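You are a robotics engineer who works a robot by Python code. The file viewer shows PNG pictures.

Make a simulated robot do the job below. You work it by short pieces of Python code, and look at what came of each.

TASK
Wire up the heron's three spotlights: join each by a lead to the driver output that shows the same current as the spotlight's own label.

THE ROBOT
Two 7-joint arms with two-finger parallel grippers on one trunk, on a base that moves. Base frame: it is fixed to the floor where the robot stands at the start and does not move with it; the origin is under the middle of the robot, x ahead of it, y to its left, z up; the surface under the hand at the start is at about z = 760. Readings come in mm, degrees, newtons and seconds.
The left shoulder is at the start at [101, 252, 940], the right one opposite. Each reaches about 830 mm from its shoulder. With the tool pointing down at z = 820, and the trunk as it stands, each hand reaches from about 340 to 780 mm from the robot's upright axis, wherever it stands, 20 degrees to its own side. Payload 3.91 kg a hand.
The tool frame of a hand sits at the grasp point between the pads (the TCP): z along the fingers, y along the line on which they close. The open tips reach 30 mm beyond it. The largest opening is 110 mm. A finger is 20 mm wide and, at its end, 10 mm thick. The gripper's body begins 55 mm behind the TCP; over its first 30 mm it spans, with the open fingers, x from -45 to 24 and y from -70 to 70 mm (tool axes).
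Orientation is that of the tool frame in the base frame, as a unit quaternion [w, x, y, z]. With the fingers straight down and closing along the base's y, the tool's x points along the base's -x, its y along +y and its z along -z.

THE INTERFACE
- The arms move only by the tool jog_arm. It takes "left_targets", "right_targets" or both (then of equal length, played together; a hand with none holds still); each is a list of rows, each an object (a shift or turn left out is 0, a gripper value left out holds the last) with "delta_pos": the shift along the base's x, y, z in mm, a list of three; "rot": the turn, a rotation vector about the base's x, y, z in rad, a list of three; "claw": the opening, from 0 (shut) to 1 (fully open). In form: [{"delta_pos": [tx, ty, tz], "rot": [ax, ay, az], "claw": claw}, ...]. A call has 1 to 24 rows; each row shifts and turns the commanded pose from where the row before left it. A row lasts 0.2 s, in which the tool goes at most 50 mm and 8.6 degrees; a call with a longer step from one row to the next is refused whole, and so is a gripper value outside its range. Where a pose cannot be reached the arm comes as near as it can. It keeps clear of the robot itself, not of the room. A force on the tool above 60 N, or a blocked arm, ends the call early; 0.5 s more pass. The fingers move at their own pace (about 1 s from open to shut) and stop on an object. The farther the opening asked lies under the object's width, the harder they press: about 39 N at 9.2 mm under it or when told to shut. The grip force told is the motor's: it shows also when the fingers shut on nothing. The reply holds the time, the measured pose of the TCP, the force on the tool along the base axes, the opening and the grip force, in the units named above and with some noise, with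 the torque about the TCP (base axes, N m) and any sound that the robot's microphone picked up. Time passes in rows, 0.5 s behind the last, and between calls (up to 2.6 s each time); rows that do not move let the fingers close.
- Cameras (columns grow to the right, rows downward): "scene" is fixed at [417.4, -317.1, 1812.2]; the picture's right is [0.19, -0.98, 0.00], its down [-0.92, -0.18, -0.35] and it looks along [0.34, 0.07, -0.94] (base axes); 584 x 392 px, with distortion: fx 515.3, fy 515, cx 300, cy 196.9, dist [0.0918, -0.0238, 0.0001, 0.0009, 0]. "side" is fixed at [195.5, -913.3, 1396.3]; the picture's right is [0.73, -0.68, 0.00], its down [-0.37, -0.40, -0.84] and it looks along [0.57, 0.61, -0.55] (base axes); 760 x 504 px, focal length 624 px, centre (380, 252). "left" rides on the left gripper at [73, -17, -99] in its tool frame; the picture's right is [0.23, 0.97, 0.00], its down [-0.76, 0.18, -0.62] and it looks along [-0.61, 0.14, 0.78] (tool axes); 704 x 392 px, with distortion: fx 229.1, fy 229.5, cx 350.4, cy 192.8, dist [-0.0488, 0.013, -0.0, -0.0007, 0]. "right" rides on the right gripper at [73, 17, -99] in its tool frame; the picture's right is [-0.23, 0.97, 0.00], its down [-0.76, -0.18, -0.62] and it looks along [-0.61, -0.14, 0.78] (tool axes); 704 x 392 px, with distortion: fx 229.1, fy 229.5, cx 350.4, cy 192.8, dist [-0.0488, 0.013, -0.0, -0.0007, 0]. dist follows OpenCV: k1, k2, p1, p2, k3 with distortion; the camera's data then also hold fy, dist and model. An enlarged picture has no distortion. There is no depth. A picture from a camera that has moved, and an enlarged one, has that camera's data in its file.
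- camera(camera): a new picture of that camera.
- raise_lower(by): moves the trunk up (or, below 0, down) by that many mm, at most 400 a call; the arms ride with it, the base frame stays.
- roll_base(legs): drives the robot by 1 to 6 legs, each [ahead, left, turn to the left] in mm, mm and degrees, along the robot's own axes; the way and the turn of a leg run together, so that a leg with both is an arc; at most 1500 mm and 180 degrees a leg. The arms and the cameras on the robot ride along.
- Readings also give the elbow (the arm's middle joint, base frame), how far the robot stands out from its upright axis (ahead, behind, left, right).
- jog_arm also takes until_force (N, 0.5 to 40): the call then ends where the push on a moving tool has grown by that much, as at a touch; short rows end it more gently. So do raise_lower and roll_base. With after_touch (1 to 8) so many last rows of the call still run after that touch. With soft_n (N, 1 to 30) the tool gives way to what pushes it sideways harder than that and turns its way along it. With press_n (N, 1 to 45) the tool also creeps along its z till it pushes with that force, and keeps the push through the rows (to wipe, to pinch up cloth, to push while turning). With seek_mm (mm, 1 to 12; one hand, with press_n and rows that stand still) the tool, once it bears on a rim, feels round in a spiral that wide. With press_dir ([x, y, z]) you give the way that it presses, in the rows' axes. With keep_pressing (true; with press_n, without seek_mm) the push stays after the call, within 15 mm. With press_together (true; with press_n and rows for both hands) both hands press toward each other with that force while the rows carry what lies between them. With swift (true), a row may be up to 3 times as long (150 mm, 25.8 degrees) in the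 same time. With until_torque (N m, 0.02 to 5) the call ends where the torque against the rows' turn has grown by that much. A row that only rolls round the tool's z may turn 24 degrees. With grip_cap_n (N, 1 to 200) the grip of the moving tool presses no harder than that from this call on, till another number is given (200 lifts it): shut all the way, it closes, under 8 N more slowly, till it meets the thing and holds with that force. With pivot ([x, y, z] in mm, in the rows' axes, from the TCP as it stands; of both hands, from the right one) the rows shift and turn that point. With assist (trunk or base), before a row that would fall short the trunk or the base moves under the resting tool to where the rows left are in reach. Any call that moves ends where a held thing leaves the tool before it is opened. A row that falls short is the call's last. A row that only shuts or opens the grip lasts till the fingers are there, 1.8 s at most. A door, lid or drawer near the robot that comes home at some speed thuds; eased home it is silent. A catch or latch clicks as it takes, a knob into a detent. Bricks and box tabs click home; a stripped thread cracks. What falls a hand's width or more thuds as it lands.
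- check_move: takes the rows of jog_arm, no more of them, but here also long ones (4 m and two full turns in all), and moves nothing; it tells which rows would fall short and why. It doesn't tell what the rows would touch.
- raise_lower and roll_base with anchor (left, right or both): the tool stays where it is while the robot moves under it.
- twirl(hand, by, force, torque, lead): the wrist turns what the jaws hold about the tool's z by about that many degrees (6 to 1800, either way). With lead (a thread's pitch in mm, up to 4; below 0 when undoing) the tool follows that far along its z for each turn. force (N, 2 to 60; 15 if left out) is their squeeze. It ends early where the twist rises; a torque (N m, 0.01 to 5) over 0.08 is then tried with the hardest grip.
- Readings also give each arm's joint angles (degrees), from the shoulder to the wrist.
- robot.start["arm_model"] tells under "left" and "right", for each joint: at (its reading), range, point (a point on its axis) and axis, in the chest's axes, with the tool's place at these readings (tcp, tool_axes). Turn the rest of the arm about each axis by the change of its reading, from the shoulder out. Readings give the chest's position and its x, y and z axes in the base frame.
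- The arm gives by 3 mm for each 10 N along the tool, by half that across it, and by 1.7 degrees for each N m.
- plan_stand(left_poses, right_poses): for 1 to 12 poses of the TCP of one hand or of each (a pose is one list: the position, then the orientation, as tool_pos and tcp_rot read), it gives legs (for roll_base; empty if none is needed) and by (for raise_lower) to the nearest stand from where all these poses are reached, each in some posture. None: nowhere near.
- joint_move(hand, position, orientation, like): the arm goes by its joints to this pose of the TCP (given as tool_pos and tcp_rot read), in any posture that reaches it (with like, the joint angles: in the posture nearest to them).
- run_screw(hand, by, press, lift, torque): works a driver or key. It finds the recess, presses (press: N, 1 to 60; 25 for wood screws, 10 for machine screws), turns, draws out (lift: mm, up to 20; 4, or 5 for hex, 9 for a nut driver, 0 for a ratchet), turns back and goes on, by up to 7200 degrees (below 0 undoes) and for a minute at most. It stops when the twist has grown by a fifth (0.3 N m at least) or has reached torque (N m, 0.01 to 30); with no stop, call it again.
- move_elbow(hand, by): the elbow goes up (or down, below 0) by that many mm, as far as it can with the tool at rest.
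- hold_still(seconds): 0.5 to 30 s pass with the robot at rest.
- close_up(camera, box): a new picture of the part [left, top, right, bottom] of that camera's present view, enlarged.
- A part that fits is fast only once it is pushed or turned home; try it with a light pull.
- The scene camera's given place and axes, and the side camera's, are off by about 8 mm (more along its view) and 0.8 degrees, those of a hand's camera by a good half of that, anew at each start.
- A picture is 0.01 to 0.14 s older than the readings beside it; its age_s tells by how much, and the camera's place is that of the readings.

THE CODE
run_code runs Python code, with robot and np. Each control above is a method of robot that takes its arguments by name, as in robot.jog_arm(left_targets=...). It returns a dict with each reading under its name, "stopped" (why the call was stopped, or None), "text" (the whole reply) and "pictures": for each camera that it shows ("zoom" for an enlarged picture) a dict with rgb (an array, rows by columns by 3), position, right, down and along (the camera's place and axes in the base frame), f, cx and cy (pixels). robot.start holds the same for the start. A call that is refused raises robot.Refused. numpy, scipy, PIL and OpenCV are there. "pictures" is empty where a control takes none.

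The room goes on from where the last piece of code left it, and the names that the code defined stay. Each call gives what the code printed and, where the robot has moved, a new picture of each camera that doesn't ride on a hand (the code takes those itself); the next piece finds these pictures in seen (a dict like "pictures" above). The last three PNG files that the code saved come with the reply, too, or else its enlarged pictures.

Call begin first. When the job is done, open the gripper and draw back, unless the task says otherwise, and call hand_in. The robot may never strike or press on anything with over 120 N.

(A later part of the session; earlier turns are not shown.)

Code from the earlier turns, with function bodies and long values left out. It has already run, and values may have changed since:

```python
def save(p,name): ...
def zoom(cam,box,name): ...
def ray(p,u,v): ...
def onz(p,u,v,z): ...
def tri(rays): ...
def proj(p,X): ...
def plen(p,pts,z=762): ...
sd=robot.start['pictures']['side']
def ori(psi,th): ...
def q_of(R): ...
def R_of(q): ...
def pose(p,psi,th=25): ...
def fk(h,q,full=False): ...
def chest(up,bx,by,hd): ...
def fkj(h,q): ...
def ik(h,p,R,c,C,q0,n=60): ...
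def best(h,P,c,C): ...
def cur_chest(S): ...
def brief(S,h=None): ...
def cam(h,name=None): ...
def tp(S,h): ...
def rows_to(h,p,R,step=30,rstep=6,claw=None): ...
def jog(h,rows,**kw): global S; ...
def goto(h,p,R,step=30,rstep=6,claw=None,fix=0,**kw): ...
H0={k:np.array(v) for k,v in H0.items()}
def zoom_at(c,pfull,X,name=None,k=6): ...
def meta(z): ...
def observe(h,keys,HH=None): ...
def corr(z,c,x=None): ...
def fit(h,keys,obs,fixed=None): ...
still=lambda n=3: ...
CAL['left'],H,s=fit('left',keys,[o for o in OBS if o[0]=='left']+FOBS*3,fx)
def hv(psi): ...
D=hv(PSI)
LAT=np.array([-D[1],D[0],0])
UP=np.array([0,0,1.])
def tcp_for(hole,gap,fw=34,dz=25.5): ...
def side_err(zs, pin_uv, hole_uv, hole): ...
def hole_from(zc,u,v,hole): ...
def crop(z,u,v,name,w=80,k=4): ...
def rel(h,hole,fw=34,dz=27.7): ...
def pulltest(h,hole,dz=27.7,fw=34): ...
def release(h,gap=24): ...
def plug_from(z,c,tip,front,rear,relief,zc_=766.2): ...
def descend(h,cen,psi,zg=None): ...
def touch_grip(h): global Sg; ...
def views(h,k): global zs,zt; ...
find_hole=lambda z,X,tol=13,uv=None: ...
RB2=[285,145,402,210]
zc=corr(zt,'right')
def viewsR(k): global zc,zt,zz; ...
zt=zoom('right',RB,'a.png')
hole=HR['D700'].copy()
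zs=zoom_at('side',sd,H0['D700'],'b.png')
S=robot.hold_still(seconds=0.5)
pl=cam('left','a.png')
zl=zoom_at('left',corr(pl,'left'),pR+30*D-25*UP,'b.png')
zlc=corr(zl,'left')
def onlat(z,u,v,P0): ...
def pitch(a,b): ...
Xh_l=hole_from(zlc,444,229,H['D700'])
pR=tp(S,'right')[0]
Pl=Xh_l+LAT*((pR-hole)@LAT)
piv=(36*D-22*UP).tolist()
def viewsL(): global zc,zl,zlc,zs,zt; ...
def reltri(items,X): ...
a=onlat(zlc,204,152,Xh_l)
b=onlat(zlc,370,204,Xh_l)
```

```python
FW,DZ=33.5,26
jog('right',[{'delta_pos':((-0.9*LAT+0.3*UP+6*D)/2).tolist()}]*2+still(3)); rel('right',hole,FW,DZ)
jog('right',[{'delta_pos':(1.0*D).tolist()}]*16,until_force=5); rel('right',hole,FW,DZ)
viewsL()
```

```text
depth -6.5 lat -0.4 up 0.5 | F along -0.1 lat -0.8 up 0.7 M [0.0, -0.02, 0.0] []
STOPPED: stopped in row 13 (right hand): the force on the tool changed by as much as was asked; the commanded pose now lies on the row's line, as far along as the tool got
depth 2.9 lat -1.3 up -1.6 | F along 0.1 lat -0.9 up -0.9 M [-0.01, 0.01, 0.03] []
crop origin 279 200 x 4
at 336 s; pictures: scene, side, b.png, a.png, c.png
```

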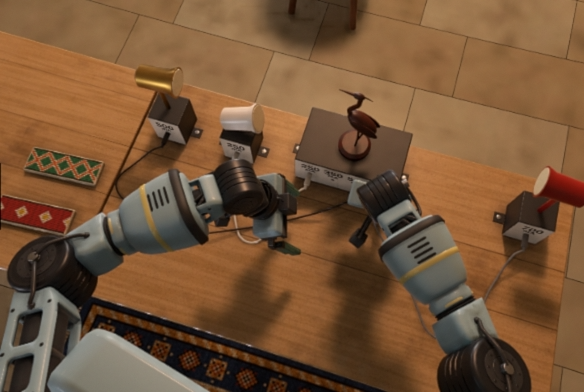

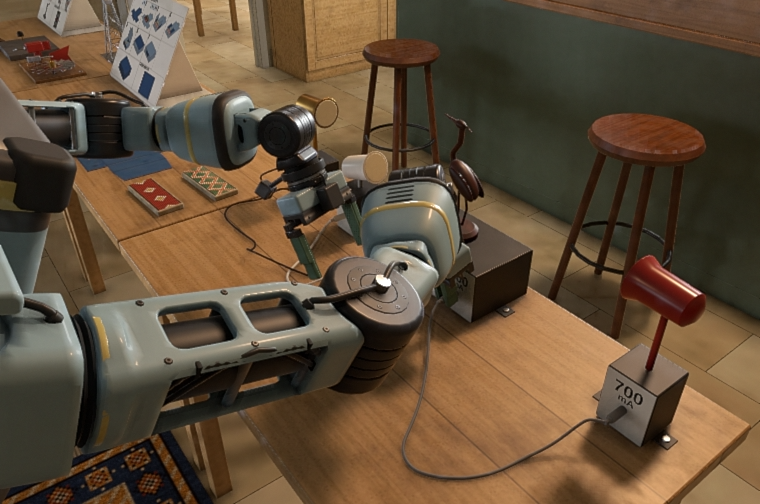

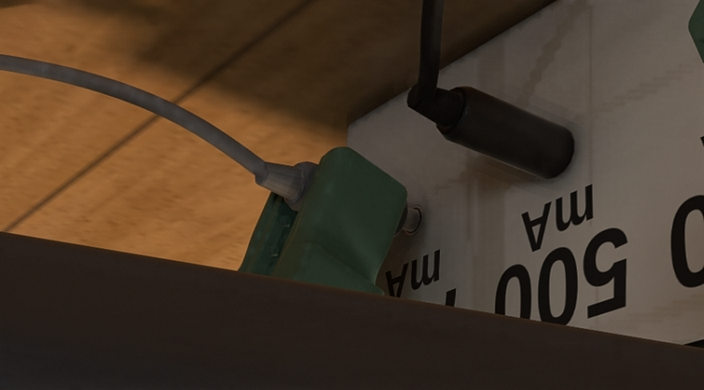

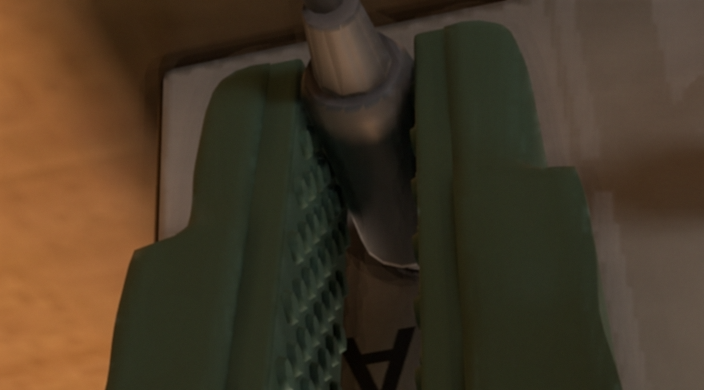

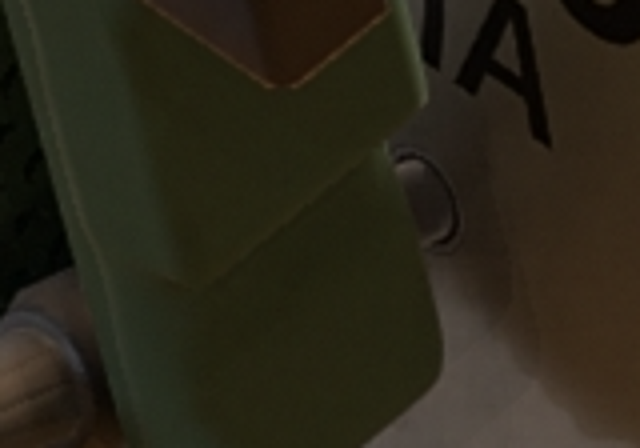

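```python
jog('right',[{'delta_pos':(1.0*D).tolist()}]*13,until_force=14); rel('right',hole,FW,DZ)
snap='snap' in S['text']
if snap:
    while np.array(S['right_force'])@D<-4:
        jog('right',[{'delta_pos':(-1.5*D).tolist()}]+still(3)); rel('right',hole,FW,DZ)
    pulltest('right',hole,DZ,FW)
viewsL()
```

```text
STOPPED: stopped in row 13 (right hand): the force on the tool changed by as much as was asked; the commanded pose now lies on the row's line, as far along as the tool got
depth 8.6 lat -0.7 up 0.5 | F along -3.5 lat -1.1 up 0.7 M [-0.04, 0.04, -0.03] ['heard: snap']
depth 8.5 lat -0.9 up 0.3 | F along -2.2 lat -1.5 up 0.5 M [0.01, 0.05, -0.07] []
depth 8.4 lat -0.9 up 0.3 | F along -0.1 lat 0.4 up 0.4 M [0.01, 0.03, -0.01] []
depth 8.4 lat -0.9 up 0.3 | F along -0.5 lat -0.3 up -1.1 M [0.01, 0.0, -0.01] []
depth 8.4 lat -0.9 up 0.2 | F along 3.5 lat -1.5 up -2.0 M [-0.02, -0.06, 0.0] []
depth 8.4 lat -1.0 up 0.2 | F along 0.4 lat 0.1 up 0.5 M [0.0, -0.01, -0.03] []
depth 8.4 lat -1.0 up 0.2 | F along 0.0 lat -0.1 up -0.4 M [-0.01, 0.02, 0.02] []
depth 8.5 lat -0.9 up 0.4 | F along -2.0 lat -0.9 up -1.9 M [-0.01, 0.1, 0.02] []
depth 8.6 lat -0.9 up 0.4 | F along -5.0 lat -1.3 up 0.8 M [-0.03, 0.12, -0.03] []
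crop origin 279 200 x 4
at 347 s; pictures: scene, side, b.png, a.png, c.png
```

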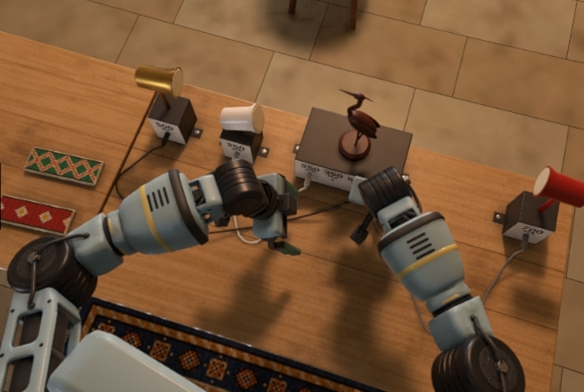

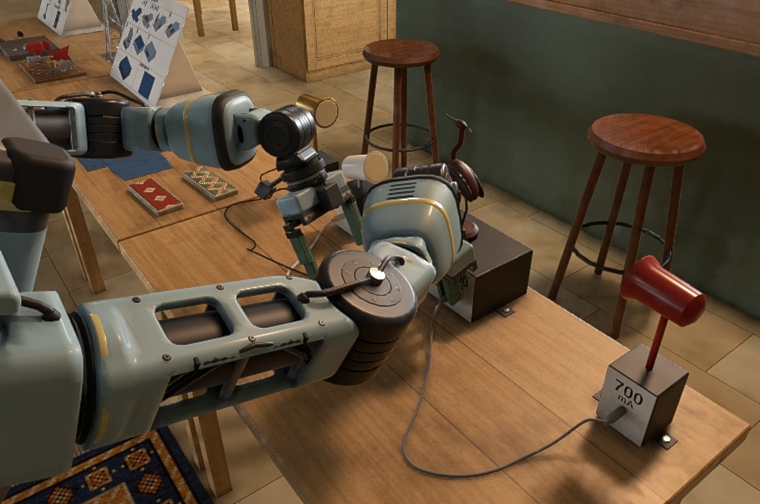

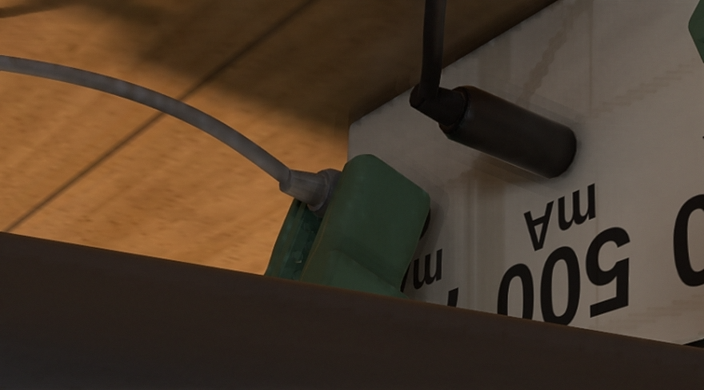

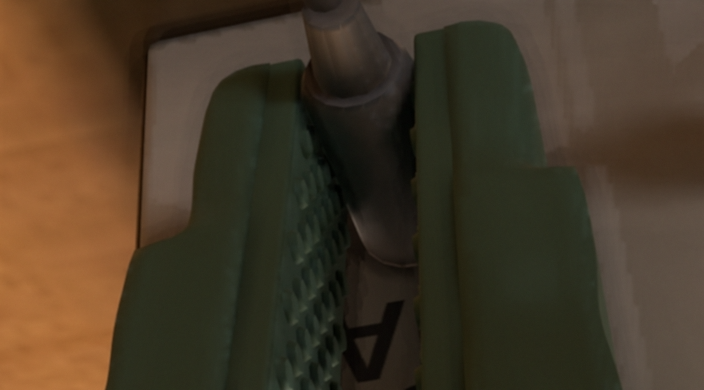

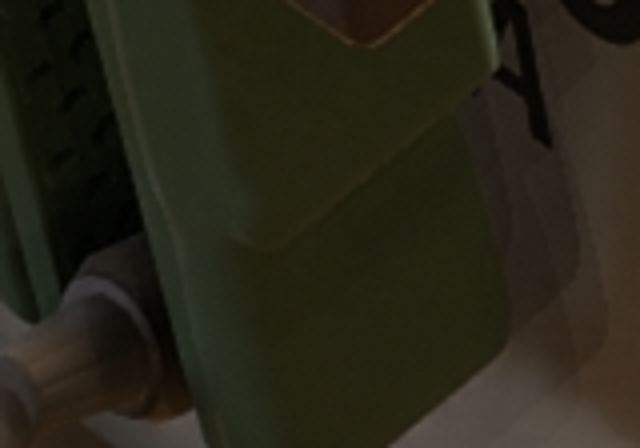

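```python
jog('right',[{'delta_pos':(-2.0*D).tolist()}]+still(2))
release('right')
goto('right',[660,-560,950],ori(-6,25),claw=1.0); brief(S,'right')
zl=zoom_at('left',corr(pl,'left'),H['D500']-20*D,'a.png',k=4)
goto('left',[660,-150,950],ori(-35,25),step=20)
goto('left',[600,-20,1000],ori(-6,25),step=20)
goto('right',[540,-720,1000],ori(-6,25),step=20); S=robot.hold_still(seconds=2); brief(S)
zs=zoom('side',[280,160,480,310],'b.png'); zz=zoom('scene',[100,60,584,385],'c.png')
```

```text
right p [ 801.4 -404.7  826.3] psi -5.5 th 17.7 roll 0.2 F [-0.6 -0.3 -0.2] gap 24.4 grip 0.1 q [ 96.   3. -73.  48.  52. -75.  44.] stopped None
right p [ 744.7 -397.8  884.5] psi -5.8 th 17.7 roll 0.1 F [0.1 0.3 0.3] gap 24.4 grip 0.1 q [ 96.  12. -71.  74.  52. -88.  56.] stopped None
right p [ 661.6 -560.8  949.5] psi -5.9 th 25.1 roll 0.0 F [ 0.2 -0.6 -0.4] gap 109.7 grip 0.0 q [ 94.  45. -64. 111.  56. -91.  58.] stopped None
left p [ 597.1  -20.5 1001.1] psi -6.1 th 25.3 roll 0.1 F [-0.2  0.3 -0.3] gap 110.1 grip 0.1 q [ 92.  72. -56. 135.  71. -90.  59.] stopped None
right p [ 539.  -720.5 1000. ] psi -6.4 th 25.0 roll -0.1 F [-0.3  0.2 -0.5] gap 109.7 grip 0.1 q [ 89.  82. -54. 127.  75. -81.  44.] stopped None
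at 361 s; pictures: scene, side, a.png, b.png, c.png
```

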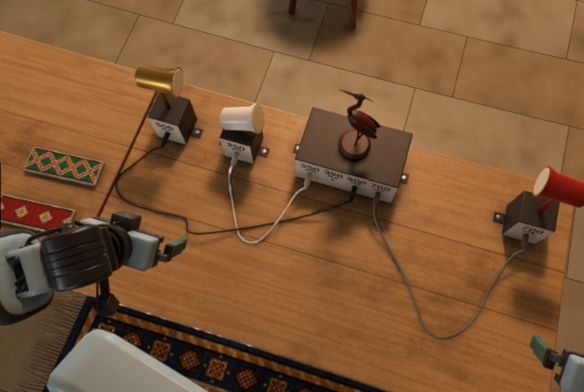

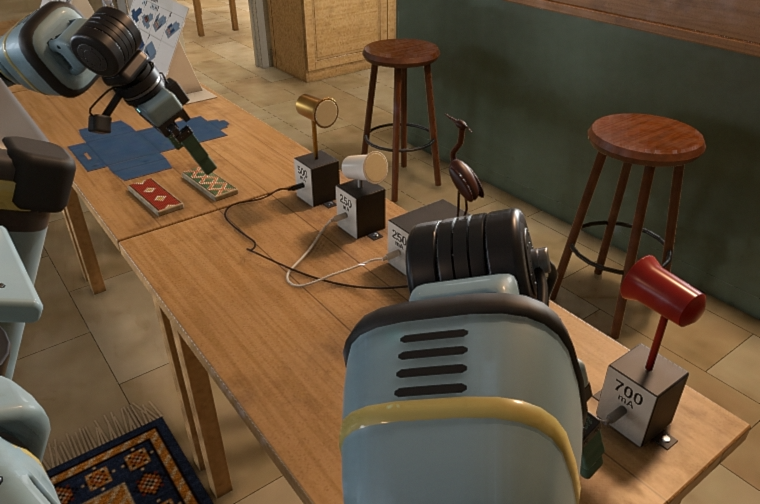

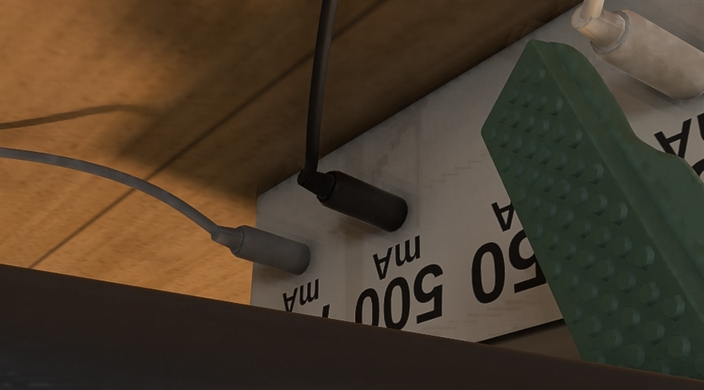

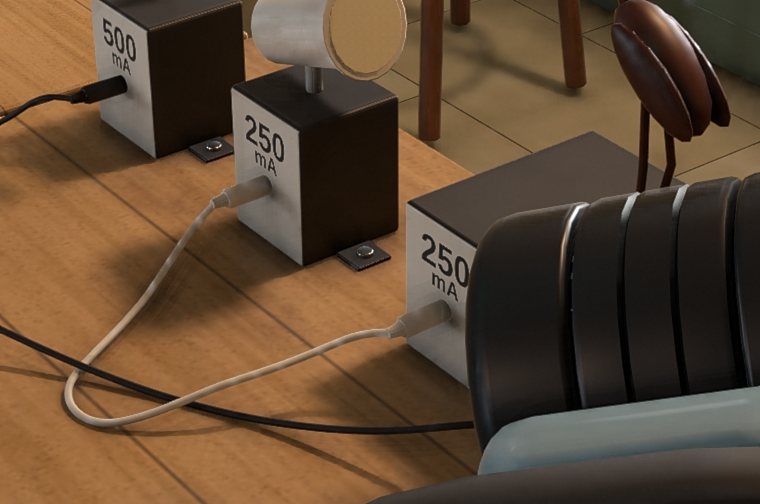

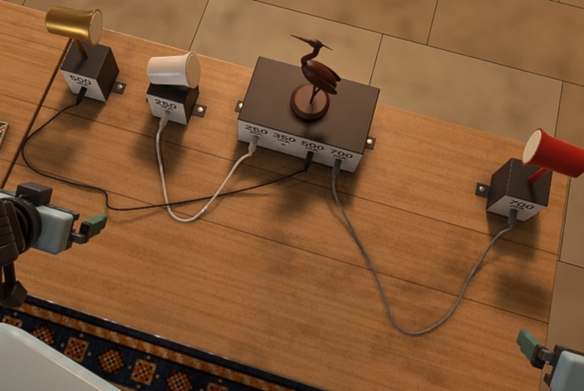

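```python
S=robot.roll_base(legs=[[-130,0,0]]); print(S['stopped'])
S=robot.hold_still(seconds=3); brief(S)
z1=zoom('side',[285,150,405,250],'a.png'); z2=zoom('scene',[290,150,410,225],'b.png'); z3=zoom('side',[570,360,700,460],'c.png')
```

```text
None
left p [469.8  -6.7 999.8] psi -6.2 th 25.0 roll 0.1 F [ 0.6 -0.2 -1. ] gap 110.1 grip 0.0 q [ 92.  71. -56. 135.  71. -91.  59.] stopped None
right p [ 410.6 -706.8  998.8] psi -6.4 th 25.0 roll -0.1 F [-0.5  0.  -0.6] gap 109.7 grip 0.0 q [ 89.  82. -54. 127.  75. -81.  44.] stopped None
at 365 s; pictures: scene, side, a.png, b.png, c.png
```

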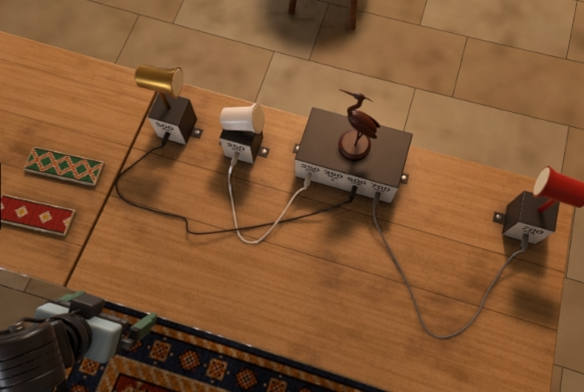

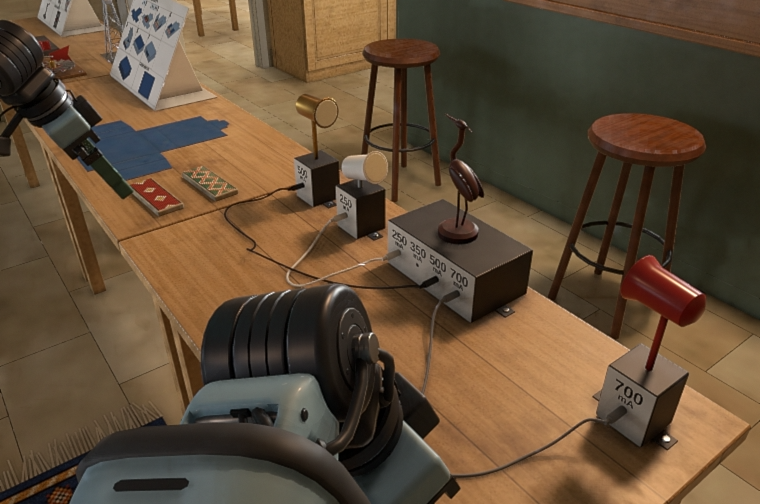

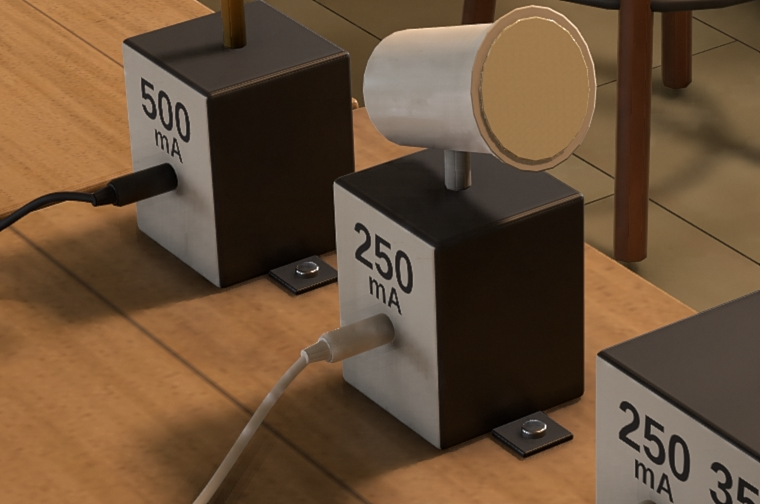

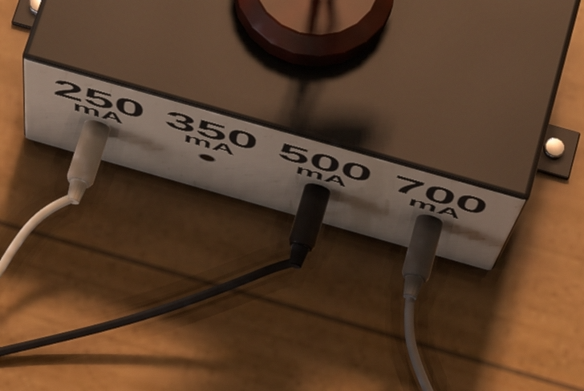

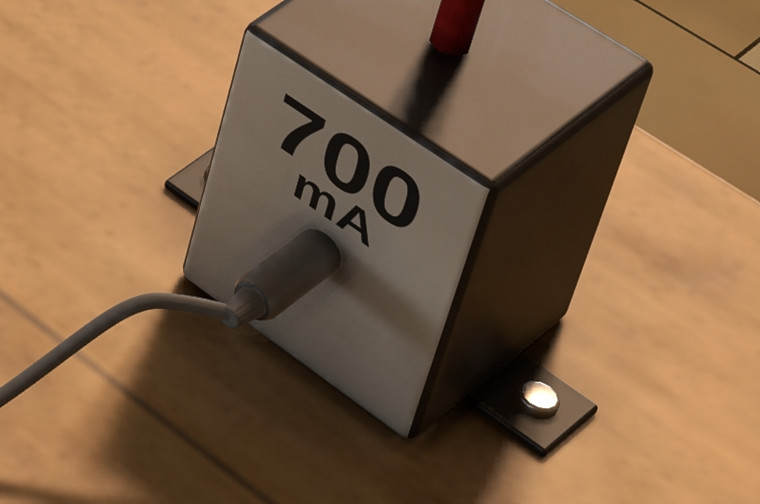

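Request:
hand_in()

```text
Handed in.
```

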